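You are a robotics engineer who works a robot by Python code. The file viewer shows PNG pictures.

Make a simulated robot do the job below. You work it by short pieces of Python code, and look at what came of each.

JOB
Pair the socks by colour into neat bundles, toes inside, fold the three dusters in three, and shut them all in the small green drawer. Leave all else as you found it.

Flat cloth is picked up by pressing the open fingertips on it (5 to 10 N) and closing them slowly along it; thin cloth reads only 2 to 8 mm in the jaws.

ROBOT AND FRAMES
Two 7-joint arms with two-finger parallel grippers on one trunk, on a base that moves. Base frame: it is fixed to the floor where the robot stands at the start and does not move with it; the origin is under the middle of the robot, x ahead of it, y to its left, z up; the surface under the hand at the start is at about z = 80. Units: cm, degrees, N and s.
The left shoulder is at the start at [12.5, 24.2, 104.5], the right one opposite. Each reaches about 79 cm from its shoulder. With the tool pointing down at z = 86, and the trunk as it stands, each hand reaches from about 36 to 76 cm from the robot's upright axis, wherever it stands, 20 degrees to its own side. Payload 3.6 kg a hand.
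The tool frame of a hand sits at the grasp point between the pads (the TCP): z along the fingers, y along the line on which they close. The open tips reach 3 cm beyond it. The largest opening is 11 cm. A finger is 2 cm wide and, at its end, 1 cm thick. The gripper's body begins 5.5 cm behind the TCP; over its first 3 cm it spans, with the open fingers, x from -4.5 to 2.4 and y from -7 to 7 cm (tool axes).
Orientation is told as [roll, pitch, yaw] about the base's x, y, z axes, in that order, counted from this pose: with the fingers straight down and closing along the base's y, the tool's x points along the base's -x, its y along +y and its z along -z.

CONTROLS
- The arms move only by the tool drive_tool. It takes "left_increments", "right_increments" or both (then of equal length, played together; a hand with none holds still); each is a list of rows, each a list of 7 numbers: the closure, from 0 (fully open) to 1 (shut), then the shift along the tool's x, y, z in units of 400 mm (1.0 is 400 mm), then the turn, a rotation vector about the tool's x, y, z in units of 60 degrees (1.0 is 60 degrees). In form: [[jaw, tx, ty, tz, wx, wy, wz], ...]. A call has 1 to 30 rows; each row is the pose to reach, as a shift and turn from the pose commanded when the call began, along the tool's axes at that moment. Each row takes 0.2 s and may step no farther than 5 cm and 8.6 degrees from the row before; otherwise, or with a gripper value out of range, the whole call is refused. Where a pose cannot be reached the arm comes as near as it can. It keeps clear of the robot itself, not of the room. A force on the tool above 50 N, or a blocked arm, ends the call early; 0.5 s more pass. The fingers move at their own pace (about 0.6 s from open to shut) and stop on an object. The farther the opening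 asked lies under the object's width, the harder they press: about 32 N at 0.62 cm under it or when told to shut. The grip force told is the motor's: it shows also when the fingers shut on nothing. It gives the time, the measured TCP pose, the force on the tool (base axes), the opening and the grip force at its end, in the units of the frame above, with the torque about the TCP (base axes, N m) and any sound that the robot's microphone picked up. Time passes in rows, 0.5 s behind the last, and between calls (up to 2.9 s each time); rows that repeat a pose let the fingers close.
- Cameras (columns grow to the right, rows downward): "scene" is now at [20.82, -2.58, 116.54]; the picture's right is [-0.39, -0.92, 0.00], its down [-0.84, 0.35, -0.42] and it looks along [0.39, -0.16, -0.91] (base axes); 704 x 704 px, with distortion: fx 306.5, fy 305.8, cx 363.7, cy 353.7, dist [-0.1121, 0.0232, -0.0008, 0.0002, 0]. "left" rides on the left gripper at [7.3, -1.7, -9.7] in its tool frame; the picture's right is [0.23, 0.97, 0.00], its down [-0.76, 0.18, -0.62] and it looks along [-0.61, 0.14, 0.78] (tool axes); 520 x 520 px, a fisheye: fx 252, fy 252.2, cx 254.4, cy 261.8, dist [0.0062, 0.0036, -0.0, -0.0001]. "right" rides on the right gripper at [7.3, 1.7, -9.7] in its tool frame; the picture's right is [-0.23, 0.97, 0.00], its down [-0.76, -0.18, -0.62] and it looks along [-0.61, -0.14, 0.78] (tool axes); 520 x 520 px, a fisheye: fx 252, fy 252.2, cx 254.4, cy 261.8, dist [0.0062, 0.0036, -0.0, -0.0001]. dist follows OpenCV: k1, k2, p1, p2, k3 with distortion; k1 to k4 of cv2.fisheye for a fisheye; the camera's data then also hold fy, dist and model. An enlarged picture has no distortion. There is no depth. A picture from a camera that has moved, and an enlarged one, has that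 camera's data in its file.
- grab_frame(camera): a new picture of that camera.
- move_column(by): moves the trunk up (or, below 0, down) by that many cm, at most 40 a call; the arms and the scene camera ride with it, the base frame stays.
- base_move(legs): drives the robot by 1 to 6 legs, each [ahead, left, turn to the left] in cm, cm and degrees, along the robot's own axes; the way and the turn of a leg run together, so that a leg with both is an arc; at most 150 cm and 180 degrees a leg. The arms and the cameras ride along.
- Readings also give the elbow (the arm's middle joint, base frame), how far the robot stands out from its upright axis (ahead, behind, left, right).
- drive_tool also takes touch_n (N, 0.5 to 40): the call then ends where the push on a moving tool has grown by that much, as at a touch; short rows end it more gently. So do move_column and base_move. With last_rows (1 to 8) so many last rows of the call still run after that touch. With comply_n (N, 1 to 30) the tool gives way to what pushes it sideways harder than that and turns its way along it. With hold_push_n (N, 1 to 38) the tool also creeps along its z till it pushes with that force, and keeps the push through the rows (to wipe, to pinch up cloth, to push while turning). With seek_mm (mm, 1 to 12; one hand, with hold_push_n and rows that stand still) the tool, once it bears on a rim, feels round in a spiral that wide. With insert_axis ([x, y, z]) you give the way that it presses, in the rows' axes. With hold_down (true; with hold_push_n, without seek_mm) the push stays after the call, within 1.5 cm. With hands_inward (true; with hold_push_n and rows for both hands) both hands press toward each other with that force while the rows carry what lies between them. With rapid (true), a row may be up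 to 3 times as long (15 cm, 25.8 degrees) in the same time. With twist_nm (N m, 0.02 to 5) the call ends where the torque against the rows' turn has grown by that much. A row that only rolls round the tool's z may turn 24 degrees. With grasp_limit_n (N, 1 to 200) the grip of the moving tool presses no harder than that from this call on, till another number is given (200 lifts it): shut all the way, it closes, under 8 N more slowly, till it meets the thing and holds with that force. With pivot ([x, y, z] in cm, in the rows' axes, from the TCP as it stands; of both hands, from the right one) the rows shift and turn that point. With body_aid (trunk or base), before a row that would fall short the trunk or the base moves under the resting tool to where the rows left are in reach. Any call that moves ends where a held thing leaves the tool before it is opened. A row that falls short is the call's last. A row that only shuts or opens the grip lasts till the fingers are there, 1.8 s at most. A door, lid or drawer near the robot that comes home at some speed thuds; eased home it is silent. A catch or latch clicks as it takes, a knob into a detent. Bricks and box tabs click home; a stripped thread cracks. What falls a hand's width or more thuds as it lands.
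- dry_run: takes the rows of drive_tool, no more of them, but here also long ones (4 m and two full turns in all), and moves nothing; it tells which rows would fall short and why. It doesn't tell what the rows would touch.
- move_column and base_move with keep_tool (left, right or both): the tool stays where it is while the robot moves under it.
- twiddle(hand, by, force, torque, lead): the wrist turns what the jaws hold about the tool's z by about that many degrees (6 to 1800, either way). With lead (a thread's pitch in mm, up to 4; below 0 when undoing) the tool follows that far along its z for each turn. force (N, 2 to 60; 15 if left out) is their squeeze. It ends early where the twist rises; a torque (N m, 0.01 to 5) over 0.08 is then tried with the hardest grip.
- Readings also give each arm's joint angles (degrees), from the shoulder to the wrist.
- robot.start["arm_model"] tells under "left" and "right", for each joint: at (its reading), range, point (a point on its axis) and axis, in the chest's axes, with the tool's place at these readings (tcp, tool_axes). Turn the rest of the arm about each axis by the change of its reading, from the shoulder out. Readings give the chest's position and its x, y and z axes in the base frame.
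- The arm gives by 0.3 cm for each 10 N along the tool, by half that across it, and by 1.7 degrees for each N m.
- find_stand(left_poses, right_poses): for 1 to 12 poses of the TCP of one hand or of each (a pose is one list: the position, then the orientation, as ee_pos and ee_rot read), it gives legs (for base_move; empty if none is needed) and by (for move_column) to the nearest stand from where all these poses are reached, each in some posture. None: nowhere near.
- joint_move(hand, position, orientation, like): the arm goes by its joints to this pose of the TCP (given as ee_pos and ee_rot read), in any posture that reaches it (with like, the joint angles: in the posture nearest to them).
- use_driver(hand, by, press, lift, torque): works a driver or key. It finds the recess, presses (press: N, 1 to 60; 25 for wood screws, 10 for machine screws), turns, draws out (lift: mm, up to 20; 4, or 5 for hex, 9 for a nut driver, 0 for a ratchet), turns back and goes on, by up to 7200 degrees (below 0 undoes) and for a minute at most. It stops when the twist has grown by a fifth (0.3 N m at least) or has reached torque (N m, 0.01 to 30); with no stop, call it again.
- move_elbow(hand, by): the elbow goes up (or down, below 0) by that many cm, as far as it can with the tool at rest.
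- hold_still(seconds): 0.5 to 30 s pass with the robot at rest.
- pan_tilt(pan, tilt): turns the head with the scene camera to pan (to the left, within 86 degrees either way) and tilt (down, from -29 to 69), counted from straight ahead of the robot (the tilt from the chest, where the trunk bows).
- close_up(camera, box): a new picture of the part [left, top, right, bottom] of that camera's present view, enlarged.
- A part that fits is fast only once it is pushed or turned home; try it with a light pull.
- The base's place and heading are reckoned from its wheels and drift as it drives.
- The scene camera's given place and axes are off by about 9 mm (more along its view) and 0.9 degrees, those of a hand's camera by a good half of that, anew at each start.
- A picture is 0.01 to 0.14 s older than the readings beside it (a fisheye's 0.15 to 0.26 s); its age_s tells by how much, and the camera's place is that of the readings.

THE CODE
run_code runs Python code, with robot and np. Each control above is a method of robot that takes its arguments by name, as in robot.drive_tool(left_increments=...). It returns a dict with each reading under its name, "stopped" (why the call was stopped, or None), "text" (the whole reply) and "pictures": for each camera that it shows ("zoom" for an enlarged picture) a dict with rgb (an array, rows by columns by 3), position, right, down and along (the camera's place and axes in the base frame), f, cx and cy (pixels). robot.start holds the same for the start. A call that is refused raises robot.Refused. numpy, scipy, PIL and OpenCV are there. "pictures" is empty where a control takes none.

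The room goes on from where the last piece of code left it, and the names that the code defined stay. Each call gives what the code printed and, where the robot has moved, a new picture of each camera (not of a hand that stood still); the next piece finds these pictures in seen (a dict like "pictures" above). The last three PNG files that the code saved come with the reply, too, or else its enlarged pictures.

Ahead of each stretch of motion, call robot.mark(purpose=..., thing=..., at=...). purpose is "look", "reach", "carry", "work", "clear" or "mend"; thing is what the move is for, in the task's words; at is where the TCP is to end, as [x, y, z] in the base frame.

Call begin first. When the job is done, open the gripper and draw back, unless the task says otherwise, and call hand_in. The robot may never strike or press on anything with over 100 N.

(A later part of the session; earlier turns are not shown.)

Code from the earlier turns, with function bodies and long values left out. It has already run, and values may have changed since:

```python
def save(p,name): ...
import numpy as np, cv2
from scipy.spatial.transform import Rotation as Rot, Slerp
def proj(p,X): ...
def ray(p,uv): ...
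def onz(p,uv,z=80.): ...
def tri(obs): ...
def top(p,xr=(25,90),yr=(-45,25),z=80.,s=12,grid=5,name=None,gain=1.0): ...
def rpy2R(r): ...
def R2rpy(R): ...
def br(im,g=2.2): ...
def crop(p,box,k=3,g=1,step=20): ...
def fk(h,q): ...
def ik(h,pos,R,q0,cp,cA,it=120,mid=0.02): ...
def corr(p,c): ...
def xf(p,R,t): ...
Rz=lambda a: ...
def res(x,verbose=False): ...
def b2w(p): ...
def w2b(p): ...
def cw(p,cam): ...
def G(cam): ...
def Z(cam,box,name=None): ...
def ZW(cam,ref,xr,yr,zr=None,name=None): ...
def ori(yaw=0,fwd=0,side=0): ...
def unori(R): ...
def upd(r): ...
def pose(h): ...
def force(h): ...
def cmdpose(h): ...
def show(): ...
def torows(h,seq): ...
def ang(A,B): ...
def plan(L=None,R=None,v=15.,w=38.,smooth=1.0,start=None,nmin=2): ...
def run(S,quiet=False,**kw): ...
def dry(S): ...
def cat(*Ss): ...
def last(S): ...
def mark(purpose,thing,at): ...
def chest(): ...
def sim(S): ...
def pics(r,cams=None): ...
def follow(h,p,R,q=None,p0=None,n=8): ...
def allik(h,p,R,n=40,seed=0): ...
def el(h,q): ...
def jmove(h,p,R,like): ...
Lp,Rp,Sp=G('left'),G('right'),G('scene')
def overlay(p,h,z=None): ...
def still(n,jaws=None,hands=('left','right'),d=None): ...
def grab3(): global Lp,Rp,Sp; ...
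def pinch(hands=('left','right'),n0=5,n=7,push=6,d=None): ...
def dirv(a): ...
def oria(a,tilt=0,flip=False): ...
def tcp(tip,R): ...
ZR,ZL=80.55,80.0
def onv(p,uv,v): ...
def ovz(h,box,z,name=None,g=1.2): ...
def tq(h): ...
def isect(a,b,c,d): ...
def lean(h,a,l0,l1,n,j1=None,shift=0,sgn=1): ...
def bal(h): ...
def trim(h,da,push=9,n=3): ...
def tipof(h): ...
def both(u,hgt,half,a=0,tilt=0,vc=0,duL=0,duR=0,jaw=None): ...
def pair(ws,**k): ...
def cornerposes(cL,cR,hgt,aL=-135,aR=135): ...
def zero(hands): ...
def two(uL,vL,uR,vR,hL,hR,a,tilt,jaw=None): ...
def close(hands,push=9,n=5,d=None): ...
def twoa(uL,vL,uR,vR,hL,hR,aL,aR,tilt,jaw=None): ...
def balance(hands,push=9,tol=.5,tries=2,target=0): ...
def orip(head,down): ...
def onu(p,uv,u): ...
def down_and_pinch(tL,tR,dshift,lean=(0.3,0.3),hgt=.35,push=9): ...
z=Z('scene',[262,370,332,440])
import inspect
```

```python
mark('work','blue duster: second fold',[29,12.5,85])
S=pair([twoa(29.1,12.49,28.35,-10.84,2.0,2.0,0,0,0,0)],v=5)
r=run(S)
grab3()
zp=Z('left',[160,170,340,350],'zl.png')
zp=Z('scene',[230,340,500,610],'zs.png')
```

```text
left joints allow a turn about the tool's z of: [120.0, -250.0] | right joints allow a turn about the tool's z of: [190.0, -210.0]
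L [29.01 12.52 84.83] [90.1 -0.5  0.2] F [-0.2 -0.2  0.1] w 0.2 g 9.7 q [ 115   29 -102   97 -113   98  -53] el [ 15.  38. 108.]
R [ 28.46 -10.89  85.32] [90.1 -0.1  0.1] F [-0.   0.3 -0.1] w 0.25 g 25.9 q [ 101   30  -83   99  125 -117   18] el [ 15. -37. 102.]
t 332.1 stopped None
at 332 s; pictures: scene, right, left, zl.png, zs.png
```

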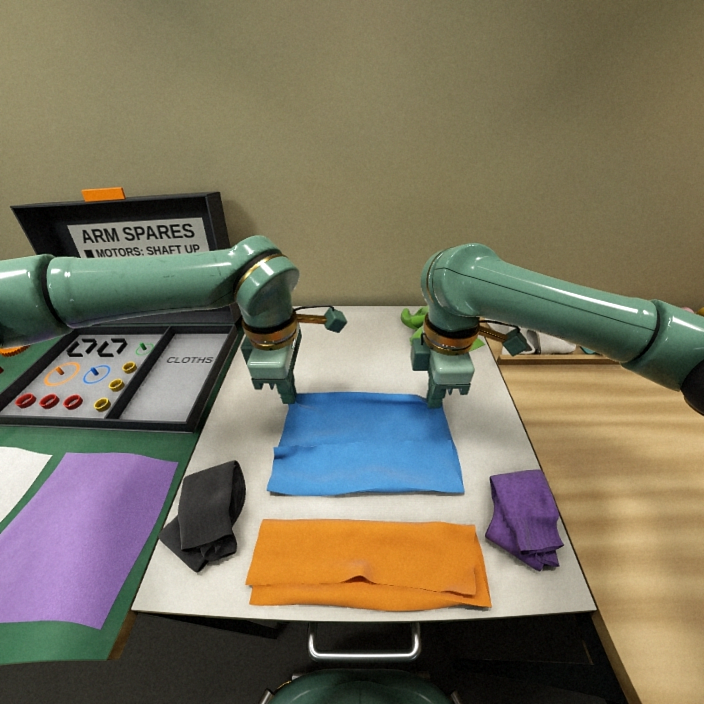

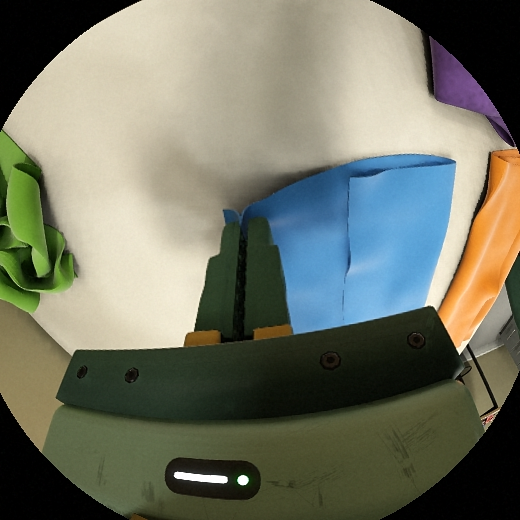

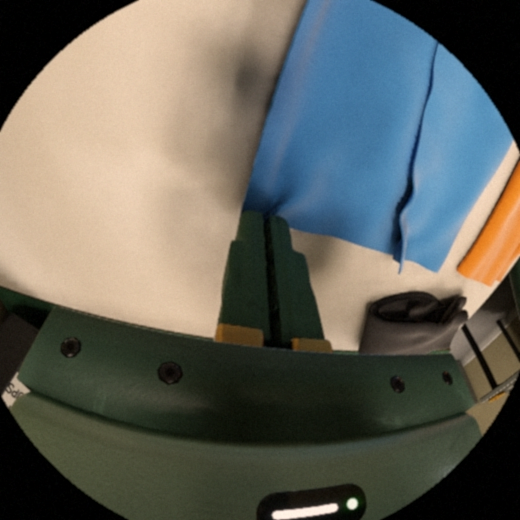

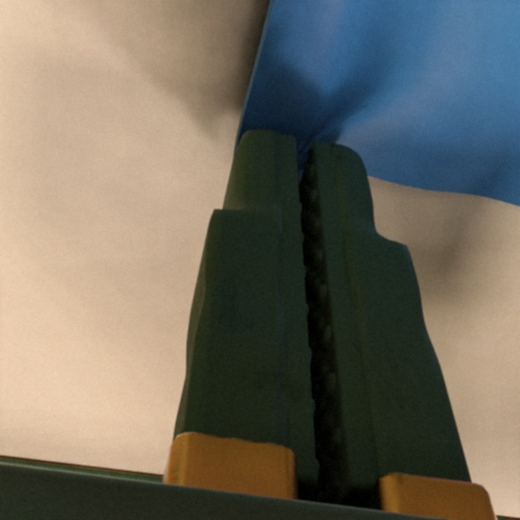

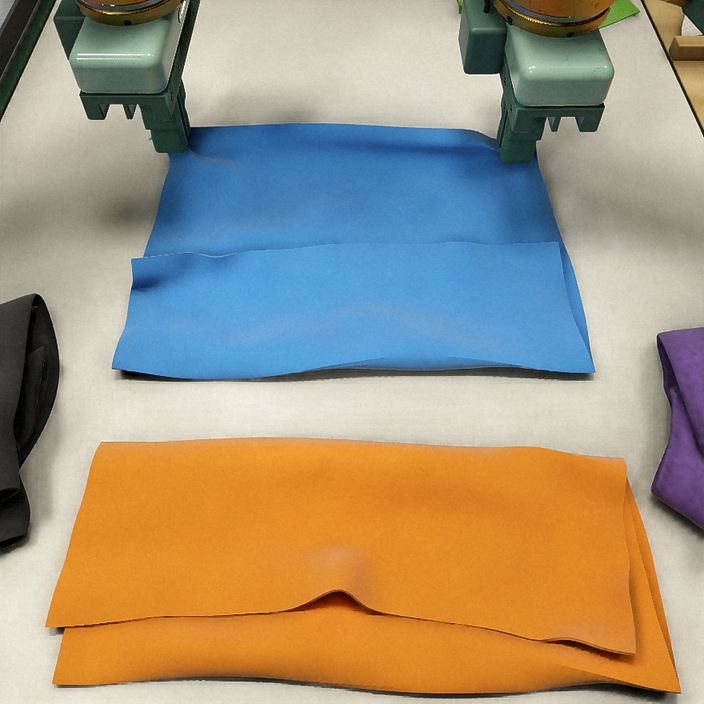

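```python
mark('work','blue duster: fold far third toward me',[16.6,12.5,84.3])
ws=[]
uf=22.6
for th,t in [(40,2),(65,6),(90,10),(115,14),(140,18),(158,20)]:
    c,s=np.cos(np.radians(th)),np.sin(np.radians(th))
    rl,rr=6.3,5.8
    ws.append(twoa(uf+rl*c,12.5,uf+rr*c,-10.9,0.3+rl*s*0.93,0.3+rr*s*0.95,0,0,t,0))
ws.append(twoa(16.4,12.5,16.9,-10.9,1.6,1.6,0,0,20,0))
S=pair(ws,v=9)
d=dry(S);print(d['text'][:300], len(S['left']))
```

```text
dry 12 rows: every row is in reach
every row is in reach 12
at 332 s; pictures: scene
```

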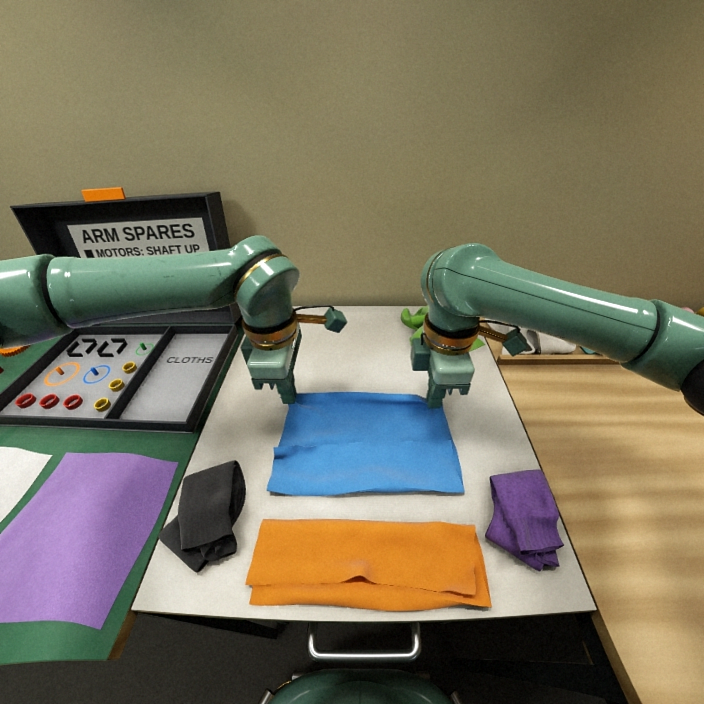

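```python
r=run(S)
grab3()
zp=Z('scene',[230,370,500,640],'zs.png')
top(Sp,(-5,45),(-30,30),80.6,s=14,name='top.png',gain=1.2)
```

```text
left joints allow a turn about the tool's z of: [200.0, -200.0] | right joints allow a turn about the tool's z of: [120.0, -240.0]
L [15.32 12.52 84.35] [90.3 19.9 -0.4] F [-0.  -0.1  0.7] w 0.2 g 9.6 q [ 118   35 -106  142 -142  100  -11] el [ 14.  40. 109.]
R [ 15.81 -10.84  84.97] [89.8 19.8 -0.3] F [0.1 0.3 0. ] w 0.25 g 26.3 q [ 105   36  -92  140  106 -116   53] el [ 14. -39. 103.]
t 334.9 stopped None
at 335 s; pictures: scene, right, left, zs.png, top.png
```

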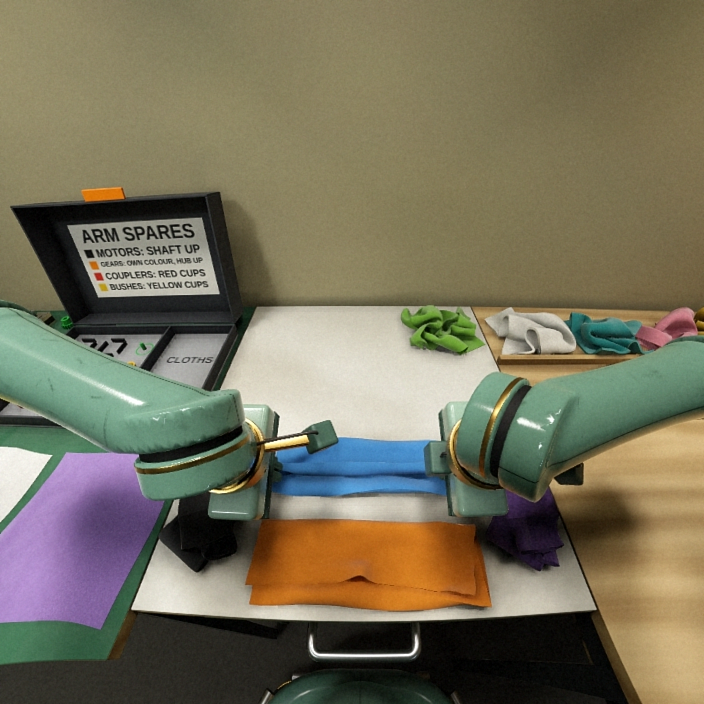

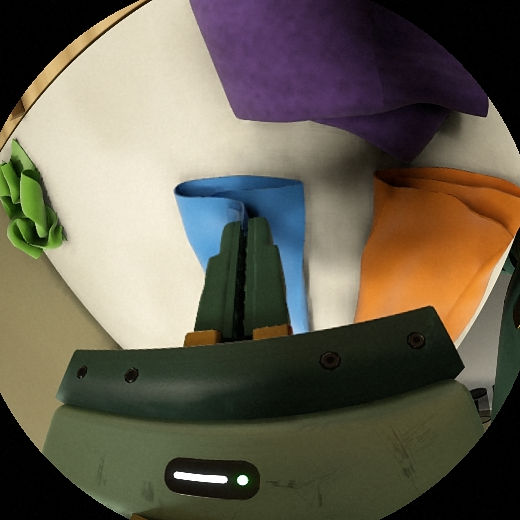

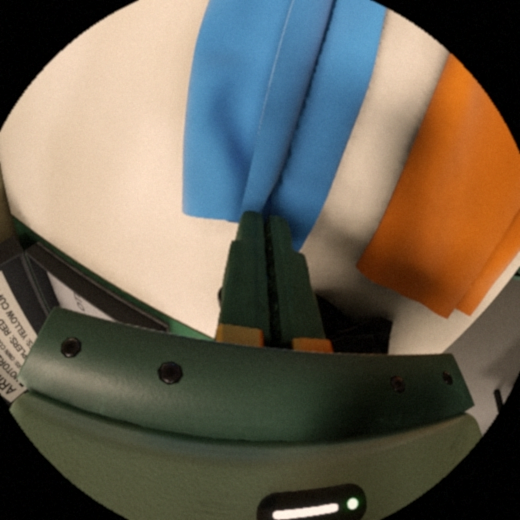

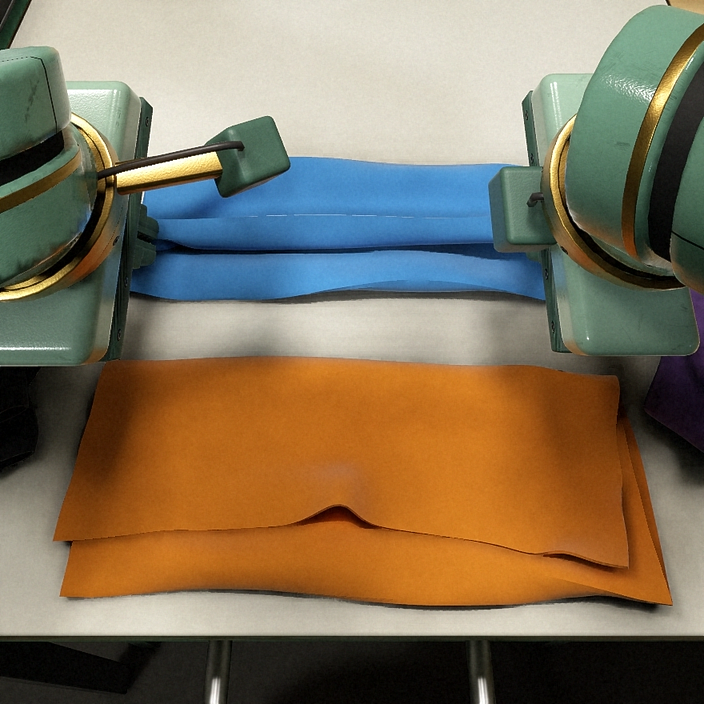

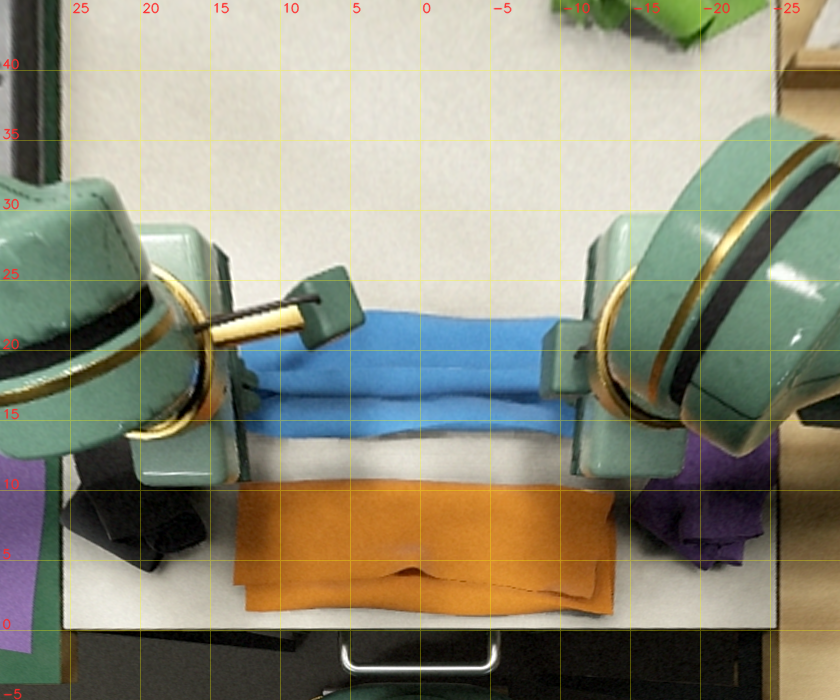

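```python
zp=Z('scene',[385,275,505,395],'zs.png')
top(zp,(38,60),(-28,-4),80.5,s=35,grid=2,name='top.png',gain=1.2)
zr=Z('right',[0,130,130,260],'zr.png')
```

```text
at 335 s; pictures: zs.png, top.png, zr.png
```

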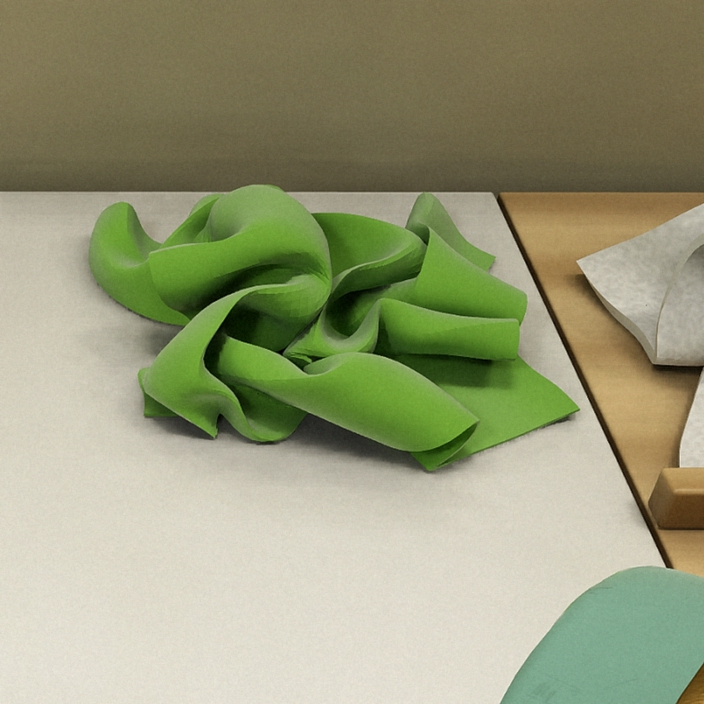

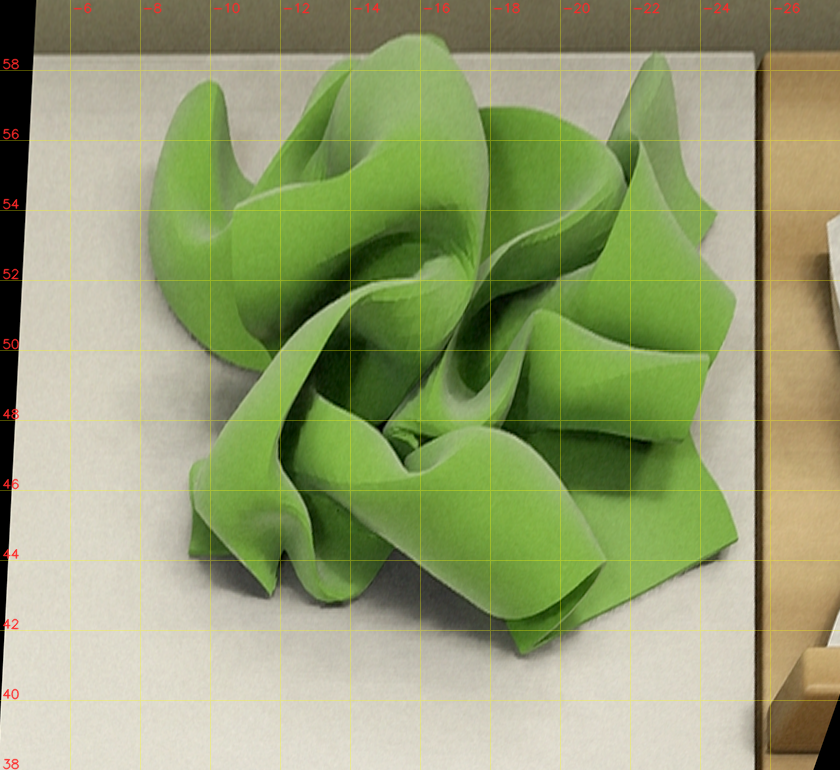

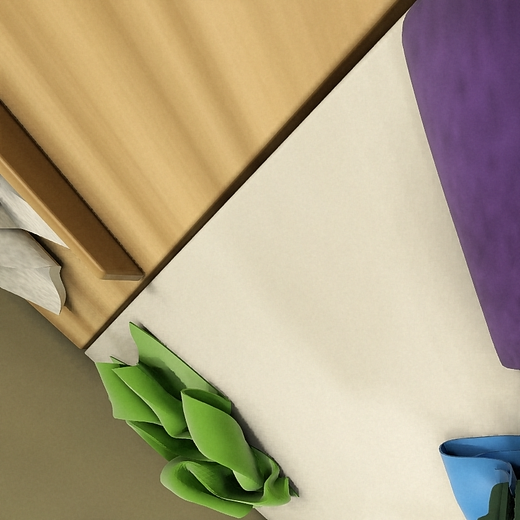

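```python
mark('clear','blue duster: let go and smooth the hem',[13,12.5,89])
S0=pair([twoa(16.2,12.4,16.7,-10.9,1.4,1.4,0,0,18,1.6)],v=1.0,nmin=3)
S1=pair([twoa(14.2,12.3,14.5,-10.9,1.25,1.25,0,0,9,1.6),twoa(12.6,12.3,12.7,-10.9,1.45,1.45,0,0,2,1.6),twoa(12.2,12.3,12.2,-10.9,3.2,3.2,0,0,0,1.6),twoa(14,12.3,14,-11.5,7,7,0,0,0,2.5)],v=6,start=last(S0))
S=cat(S0,S1)
d=dry(S);print(len(S['left']))
if 'every row' in d['text']:
    r=run(S)
    grab3()
    zp=Z('scene',[230,370,500,640],'zs.png')
```

```text
dry 13 rows: every row is in reach
13
left joints allow a turn about the tool's z of: [140.0, -230.0] | right joints allow a turn about the tool's z of: [190.0, -250.0]
L [14.02 12.33 89.92] [89.8  0.4 -0.1] F [-0.1 -0.1  0.2] w 2.58 g 0.0 q [ 120   37  -94  131 -112  104  -29] el [ 13.  41. 111.]
R [ 14.05 -11.49  90.58] [90.1  0.1  0.3] F [ 0.1  0.1 -0.3] w 2.58 g 0.0 q [ 114   38  -86  131  136 -113   40] el [ 13. -40. 108.]
t 338.3 stopped None
at 338 s; pictures: scene, right, left, zs.png
```

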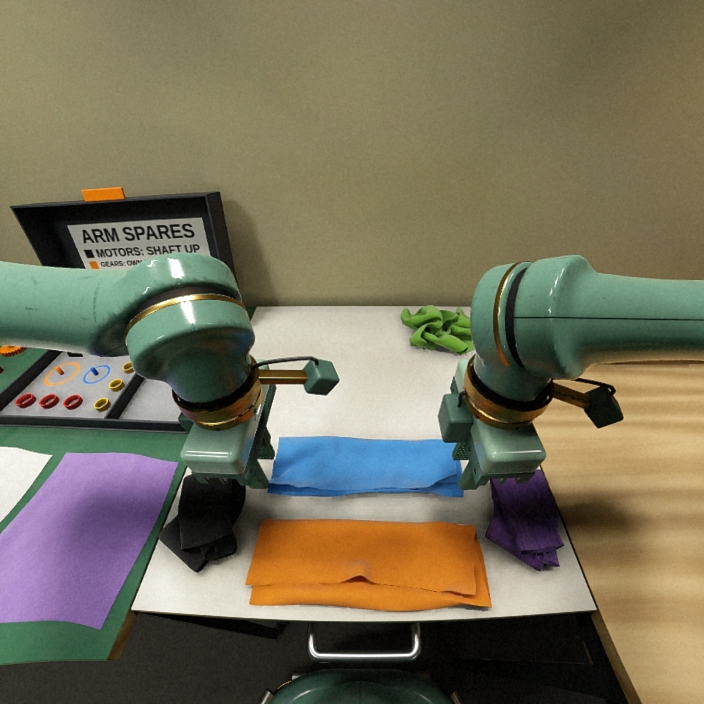

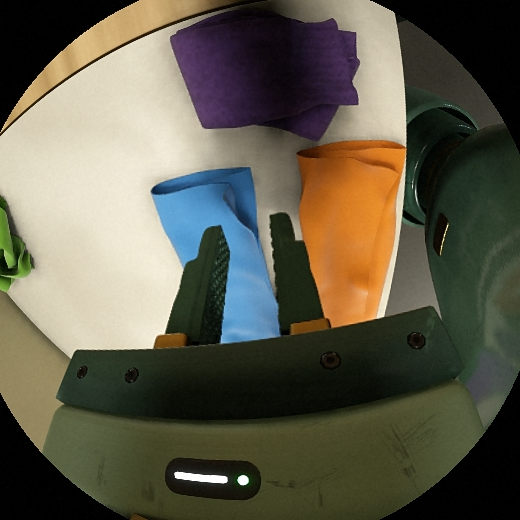

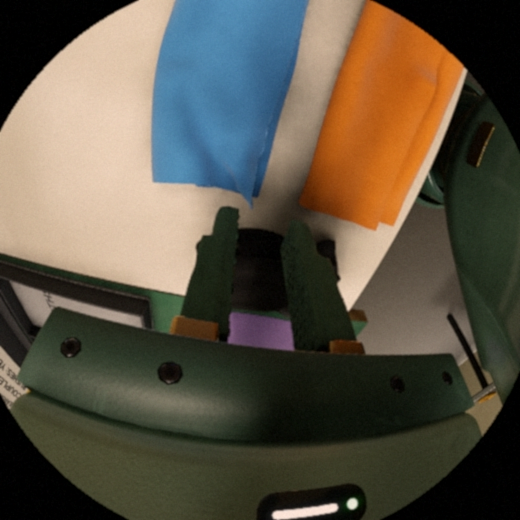

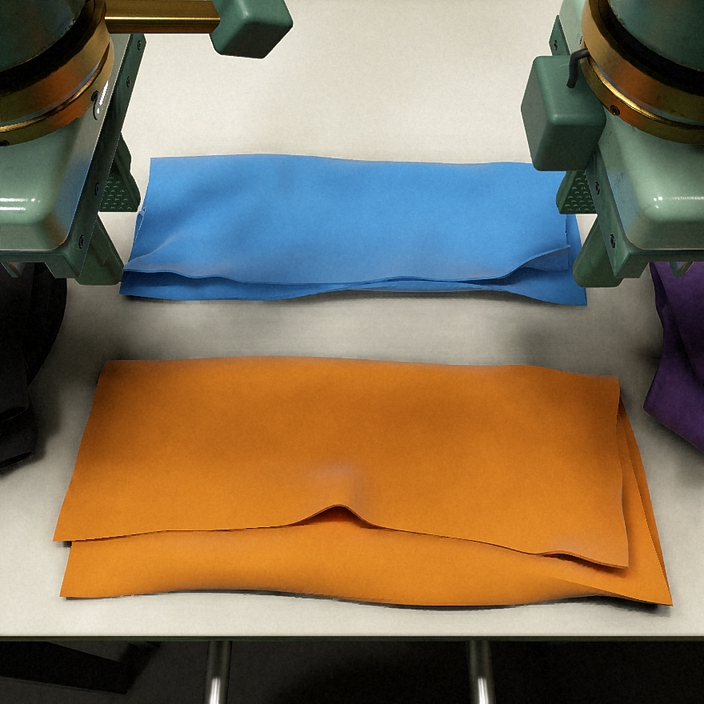

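```python
zr=Z('right',[140,140,280,280],'zr.png')
zp2=Z('scene',[390,420,490,520],'zs2.png')
top(zp,(0,28),(-18,18),80.7,s=24,grid=2,name='top.png',gain=1.2)
```

```text
at 338 s; pictures: zr.png, zs2.png, top.png
```

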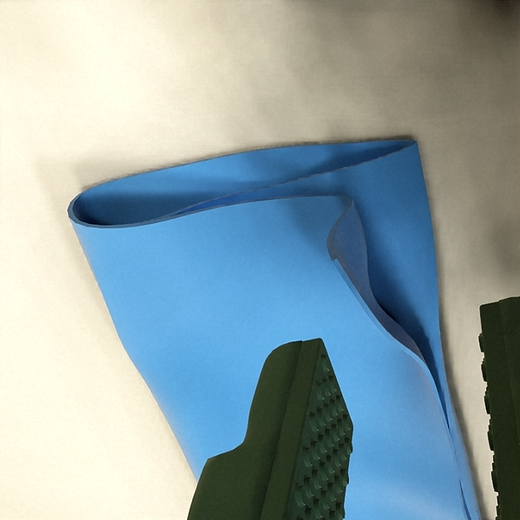

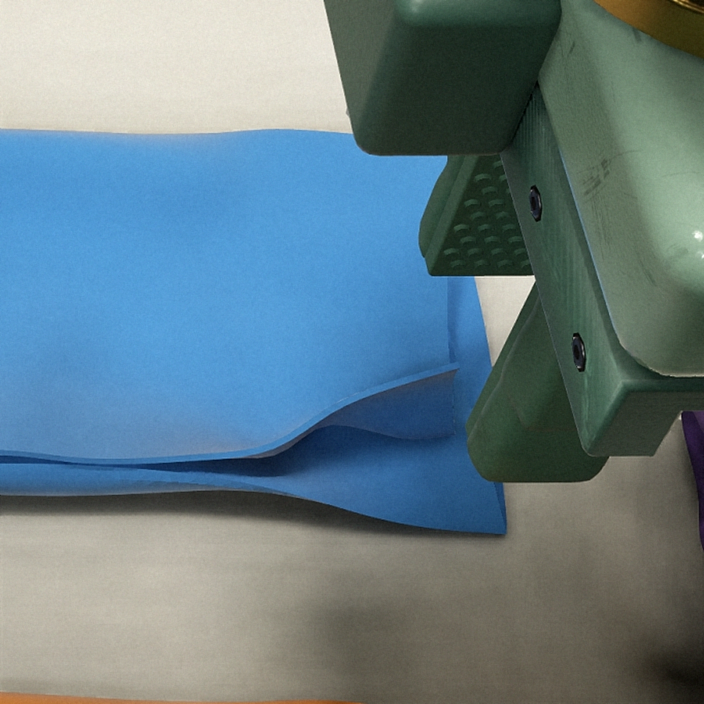

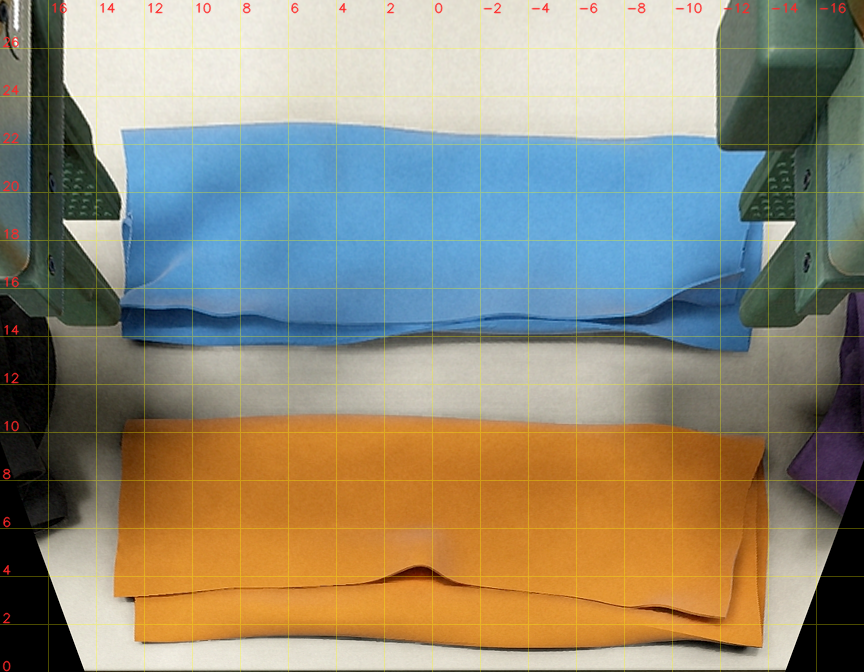

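```python
mark('reach','green duster: near right corner',[44.2,-22.2,88])
S=plan(R=[tcp([28,-17,ZR+8],oria(-30))+(2.8,),tcp([43.6,-22.6,ZR+5.5],oria(-62))+(2.8,)],v=18)
d=dry(S);print(len(S['right']))
if 'every row' in d['text']:
    r=run(S)
    grab3()
    zp,im=ovz('right',[170,110,350,290],80.7,'zr.png')
    top(zp,(38,52),(-28,-14),80.7,s=45,grid=1,name='top.png',gain=1.2)
```

```text
dry 11 rows: every row is in reach
11
right joints allow a turn about the tool's z of: [150.0, -220.0]
L [13.99 12.31 89.93] [89.8  0.4 -0.1] F [-0.  -0.1  0. ] w 2.58 g 0.0 q [ 120   37  -94  132 -112  104  -29] el [ 13.  41. 111.]
R [ 43.63 -22.72  88.98] [27.9 -0.3 -0.4] F [-0.  -0.2  0. ] w 2.88 g 0.0 q [ 110   22  -89   49  129 -115   37] el [ 17. -33. 106.]
t 341.1 stopped None
at 341 s; pictures: scene, right, zr.png, top.png
```

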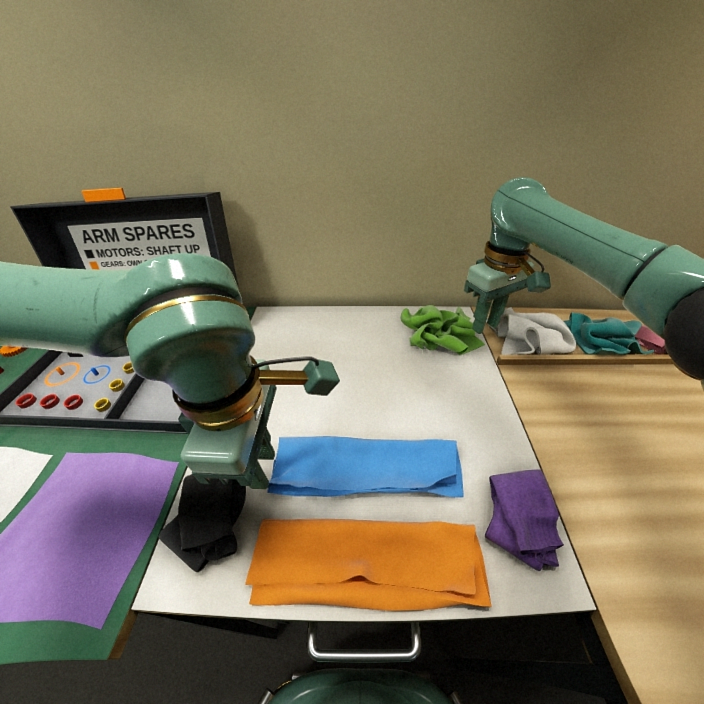

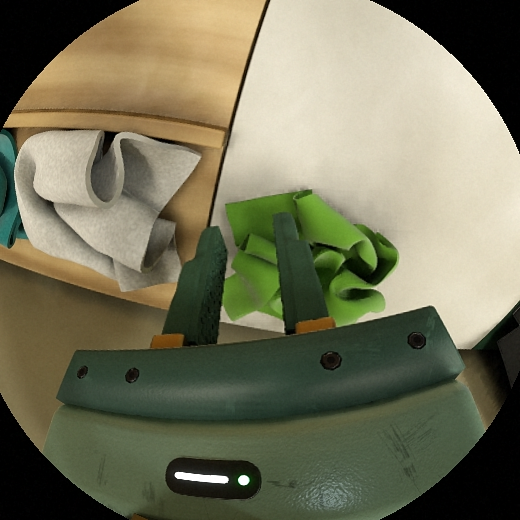

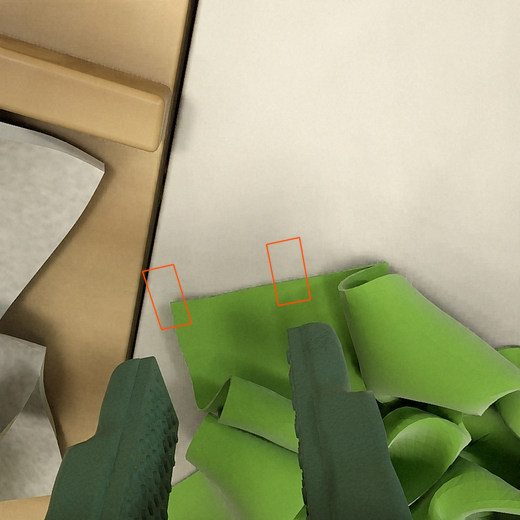

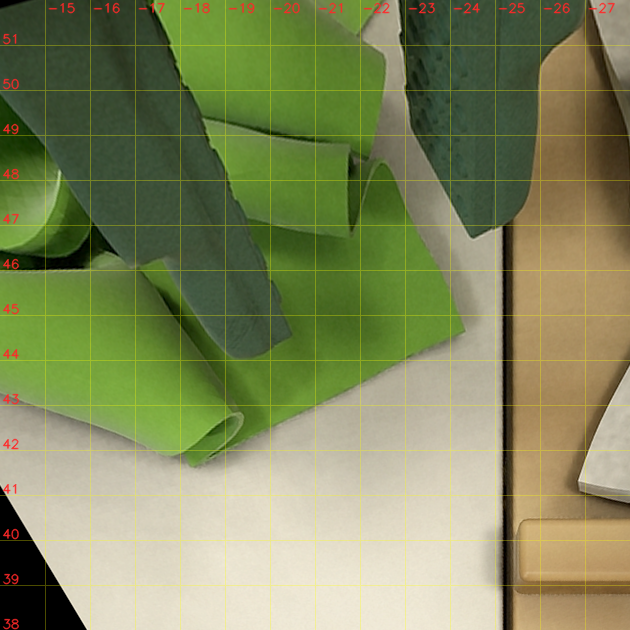

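```python
c=np.array([44.67,-24.32]);e1=np.array([-.454,.891]);e2=np.array([.891,.454])
p=c+e1*2.65+e2*1.0;p0=p-e1*.7
mark('reach','green duster: pinch near right corner',[p[0],p[1],83.5])
S=plan(R=[tcp([p0[0],p0[1],ZR+2.5],oria(-63)),tcp([p0[0]+.3*e1[0],p0[1]+.3*e1[1],ZR+1.0],oria(-63)),tcp([p[0],p[1],ZR+.4],oria(-63))],v=6)
run(S,quiet=True);zero(('right',))
run(still(3,None,('right',)),hold_push_n=9,quiet=True)
if balance(('right',),9): r=close(('right',),9,n=5)
else: show()
zp,im=ovz('right',[170,130,350,310],80.7,'zr.png')
```

```text
right joints allow a turn about the tool's z of: [150.0, -210.0]
right joints allow a turn about the tool's z of: [160.0, -210.0]
bal {'right': (1.34, 11.6)}
bal {'right': (1.17, 9.8)}
bal {'right': (0.73, 9.0)}
L [13.92 12.31 89.94] [89.8  0.4 -0.1] F [-0.1  0.2  0.3] w 2.58 g 0.1 q [ 120   37  -94  132 -112  104  -29] el [ 13.  41. 111.]
R [ 44.3  -21.47  83.48] [27.  -0.3  1.3] F [0.6 0.3 9. ] w 2.55 g 1.3 q [ 104   20  -88   45  123 -108   32] el [ 17. -31. 103.]
t 346.4 stopped None
at 346 s; pictures: scene, right, zr.png
```

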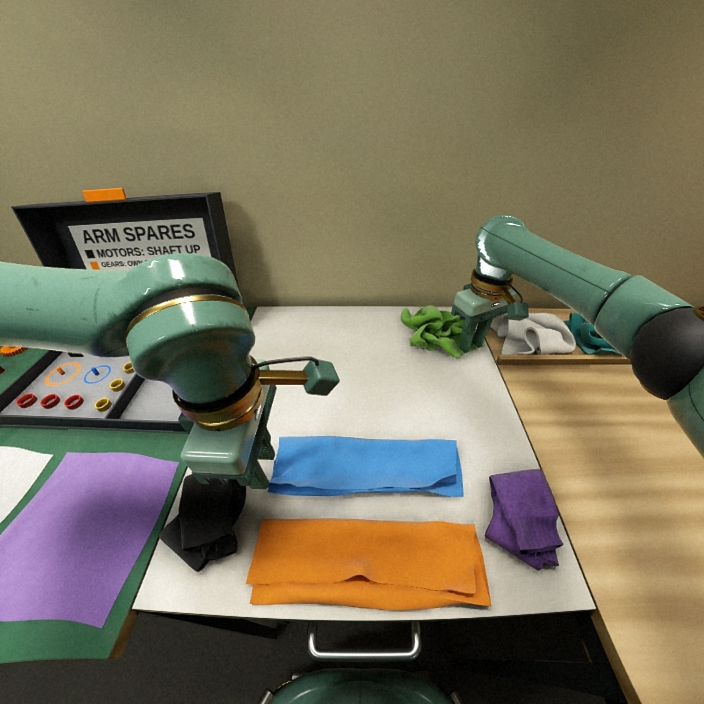

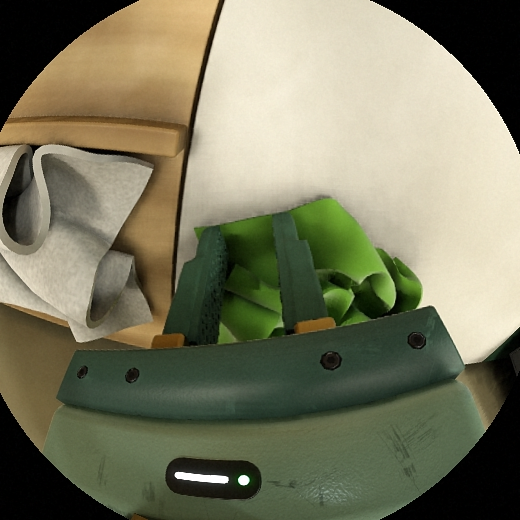

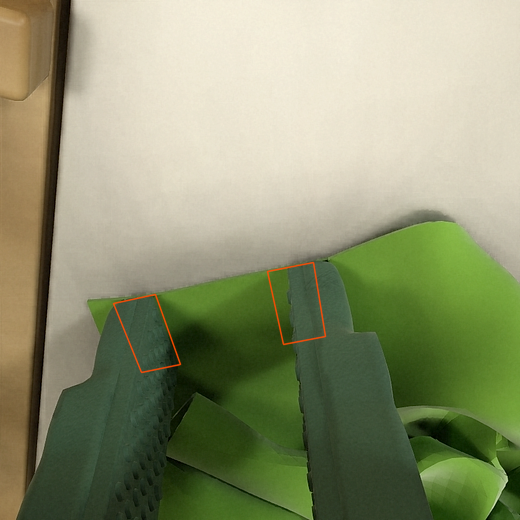

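```python
ok=balance(('right',),9,tries=1)
if ok: r=close(('right',),9,n=5)
zp,im=ovz('right',[170,130,350,310],80.7,'zr.png')
```

```text
bal {'right': (0.73, 9.0)}
bal {'right': (-0.74, 9.5)}
at 347 s; pictures: scene, zr.png
```

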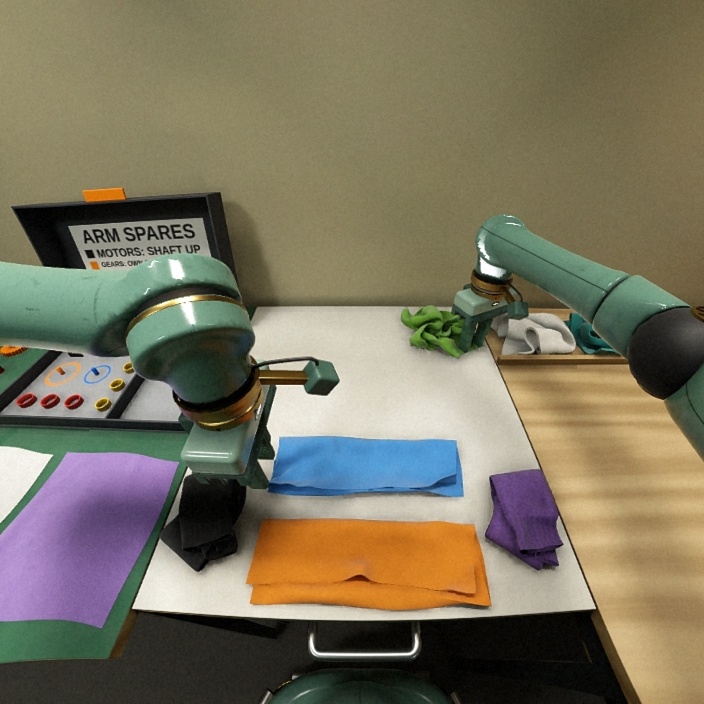

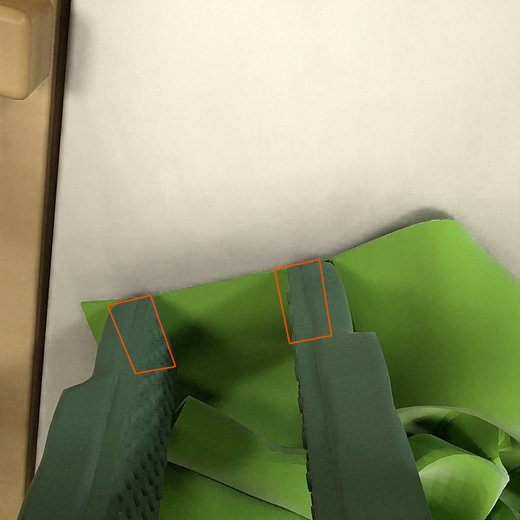

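```python
S=still(5,0.9,('right',))
dR=Rot.from_rotvec([np.radians(0.18),0,0]).as_matrix()
S['right']=[(p+R[:,1]*3*np.sin(np.radians(.18)),R@dR,j) for p,R,j in S['right']]
p,R,j=S['right'][-1];S['right']+=[(p,R,0)]*2
r=run(S,hold_push_n=9)
zp,im=ovz('right',[170,130,350,310],80.7,'zr.png')
```

```text
right joints allow a turn about the tool's z of: [150.0, -210.0]
L [13.91 12.32 89.95] [89.8  0.4 -0.1] F [-0.1  0.3  0.3] w 2.58 g 0.0 q [ 120   37  -94  132 -112  104  -29] el [ 13.  41. 111.]
R [ 44.31 -21.42  83.47] [27.2 -0.4  1.6] F [-1.1  0.6  9.2] w 0.0 g 8.4 q [ 104   20  -88   44  123 -108   32] el [ 17. -31. 103.]
t 354.4 stopped None
at 354 s; pictures: scene, right, zr.png
```

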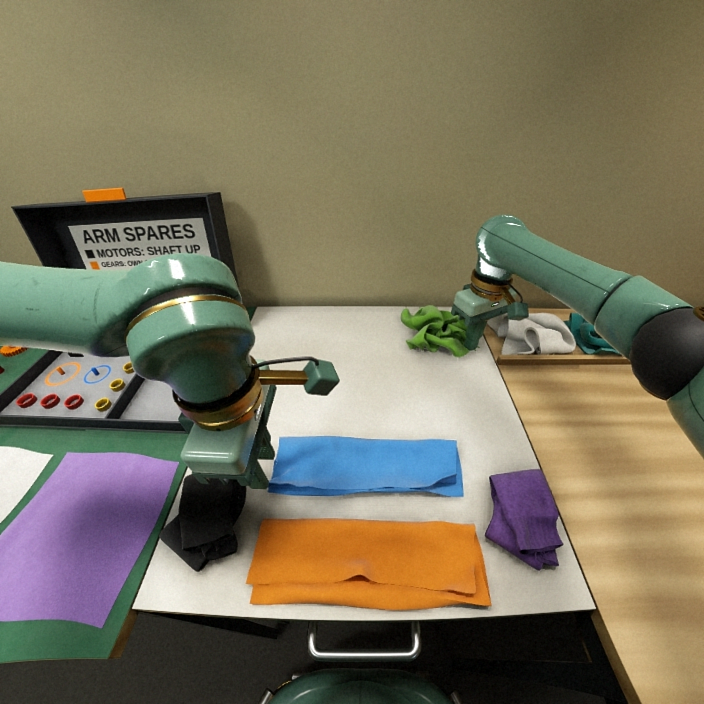

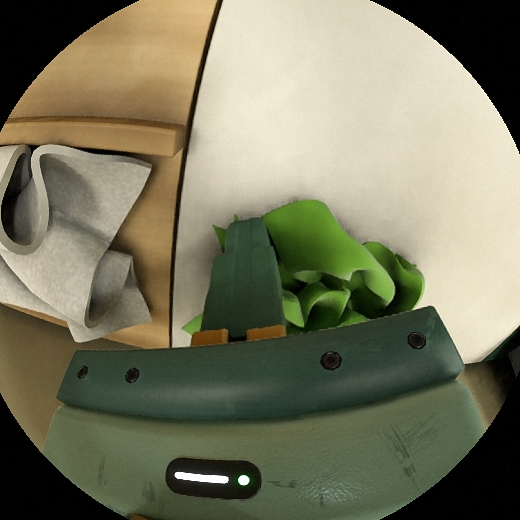

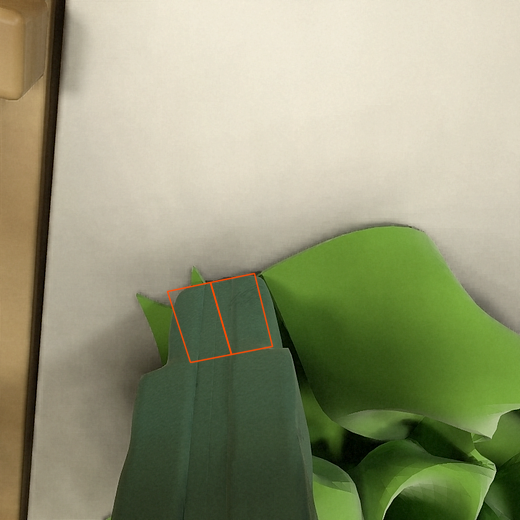

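```python
mark('work','green duster: lift the corner',[43.4,-21.4,85.5])
S=plan(R=[tcp([43.7,-21.6,ZR+2.2],oria(-63))],v=5)
r=run(S)
zp,im=ovz('right',[170,130,350,310],80.7,'zr.png')
zs=Z('scene',[385,275,505,395],'zs.png')
```

```text
right joints allow a turn about the tool's z of: [150.0, -210.0]
L [14.01 12.28 89.94] [89.8  0.4 -0.1] F [-0.1  0.   0.2] w 2.58 g 0.0 q [ 120   37  -94  132 -112  104  -29] el [ 13.  41. 111.]
R [ 43.73 -21.69  85.68] [26.8 -0.1 -0.2] F [ 0.  -0.3 -0.2] w 0.0 g 8.6 q [ 107   22  -88   49  124 -111   37] el [ 17. -32. 104.]
t 355.8 stopped None
at 356 s; pictures: scene, right, zr.png, zs.png
```

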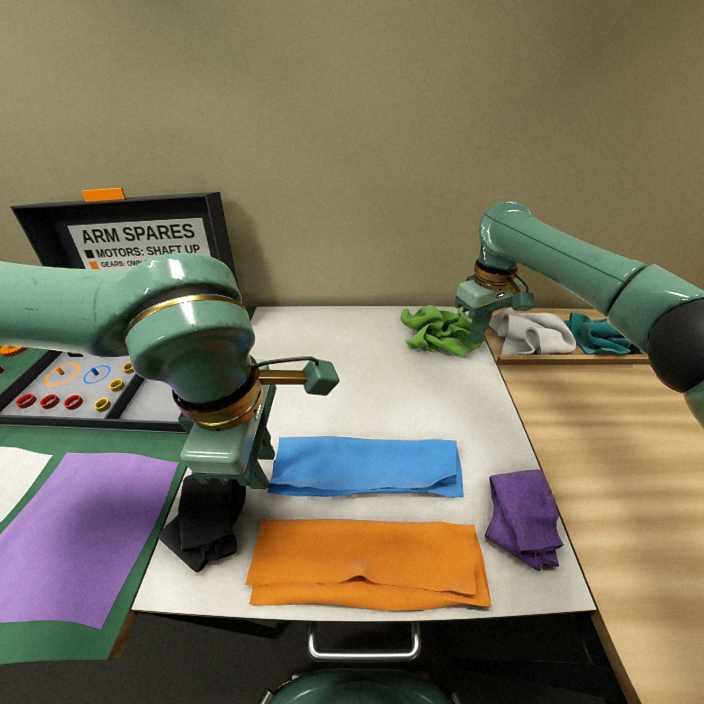

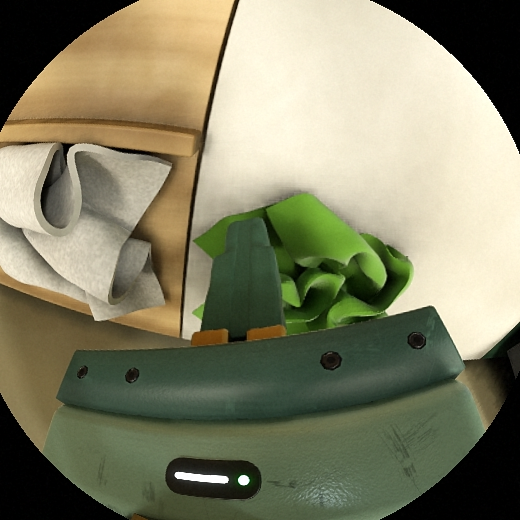

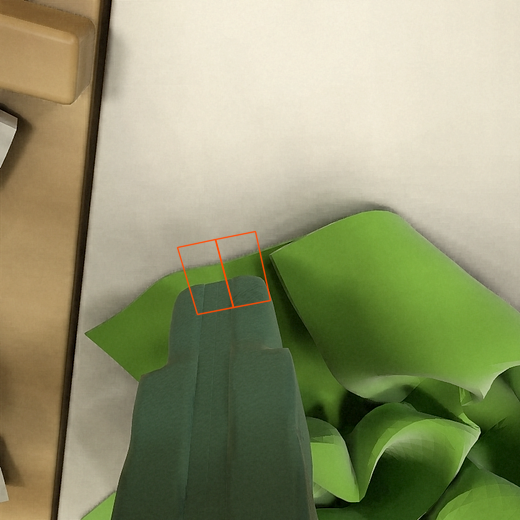

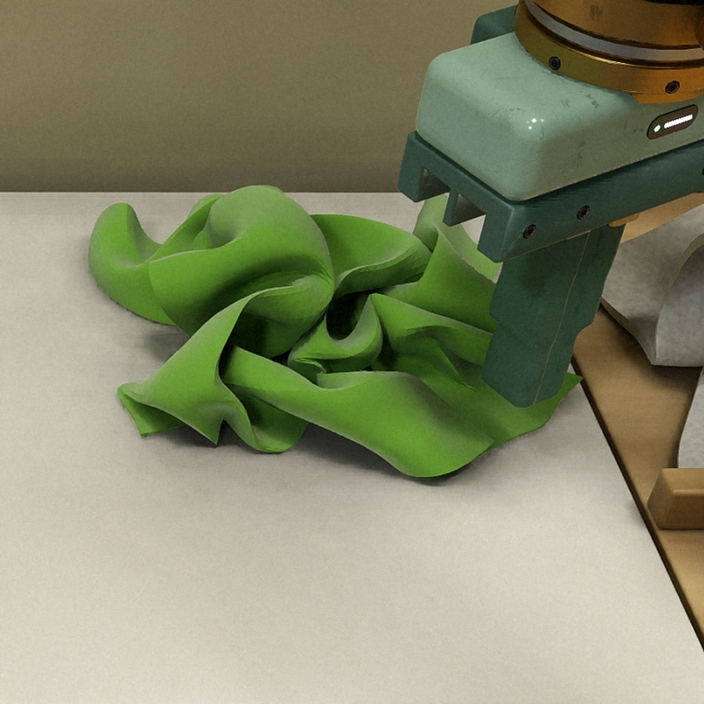

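```python
zs=Z('scene',[398,322,448,372],'zs.png')
zr=Z('right',[330,200,440,310],'zr.png')
zl=G('left');save(zl['rgb'],'zl.png')
```

```text
at 356 s; pictures: zs.png, zr.png, zl.png
```

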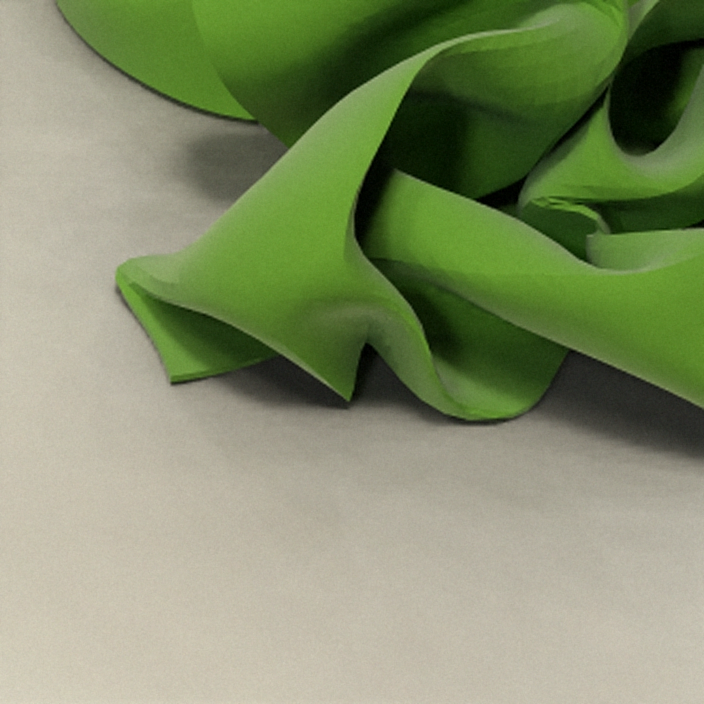

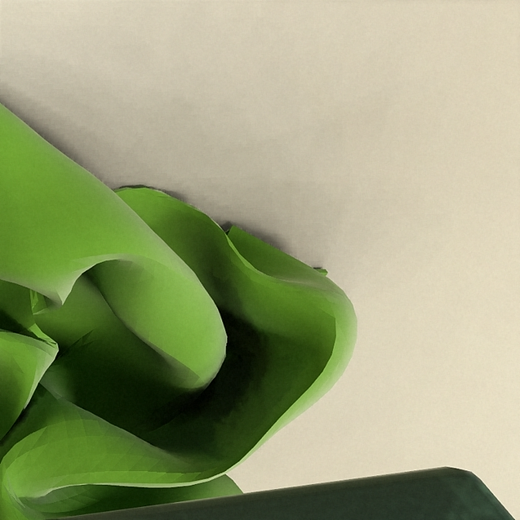

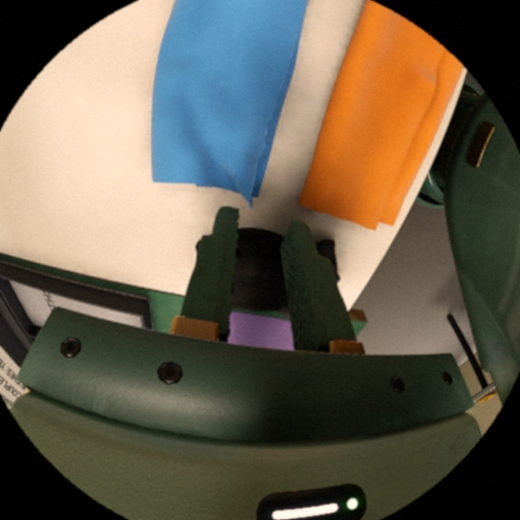

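```python
zr=Z('right',[170,130,350,310]);zs=Z('scene',[385,275,505,395])
print(tri([(zr,(85,333)),(zs,(582,377))]))
print(onz(zr,(85,333),80.7),onz(zr,(160,279),80.7),onz(zr,(272,256),81.3),onz(zr,(290,241),80.7))
top(zr,(38,52),(-28,-14),80.7,s=45,grid=1,name='top.png',gain=1.2)
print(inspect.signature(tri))
```

```text
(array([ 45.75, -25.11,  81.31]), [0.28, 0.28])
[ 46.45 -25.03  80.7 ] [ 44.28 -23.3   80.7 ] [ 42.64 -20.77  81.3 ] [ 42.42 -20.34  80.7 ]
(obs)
at 356 s; pictures: top.png
```

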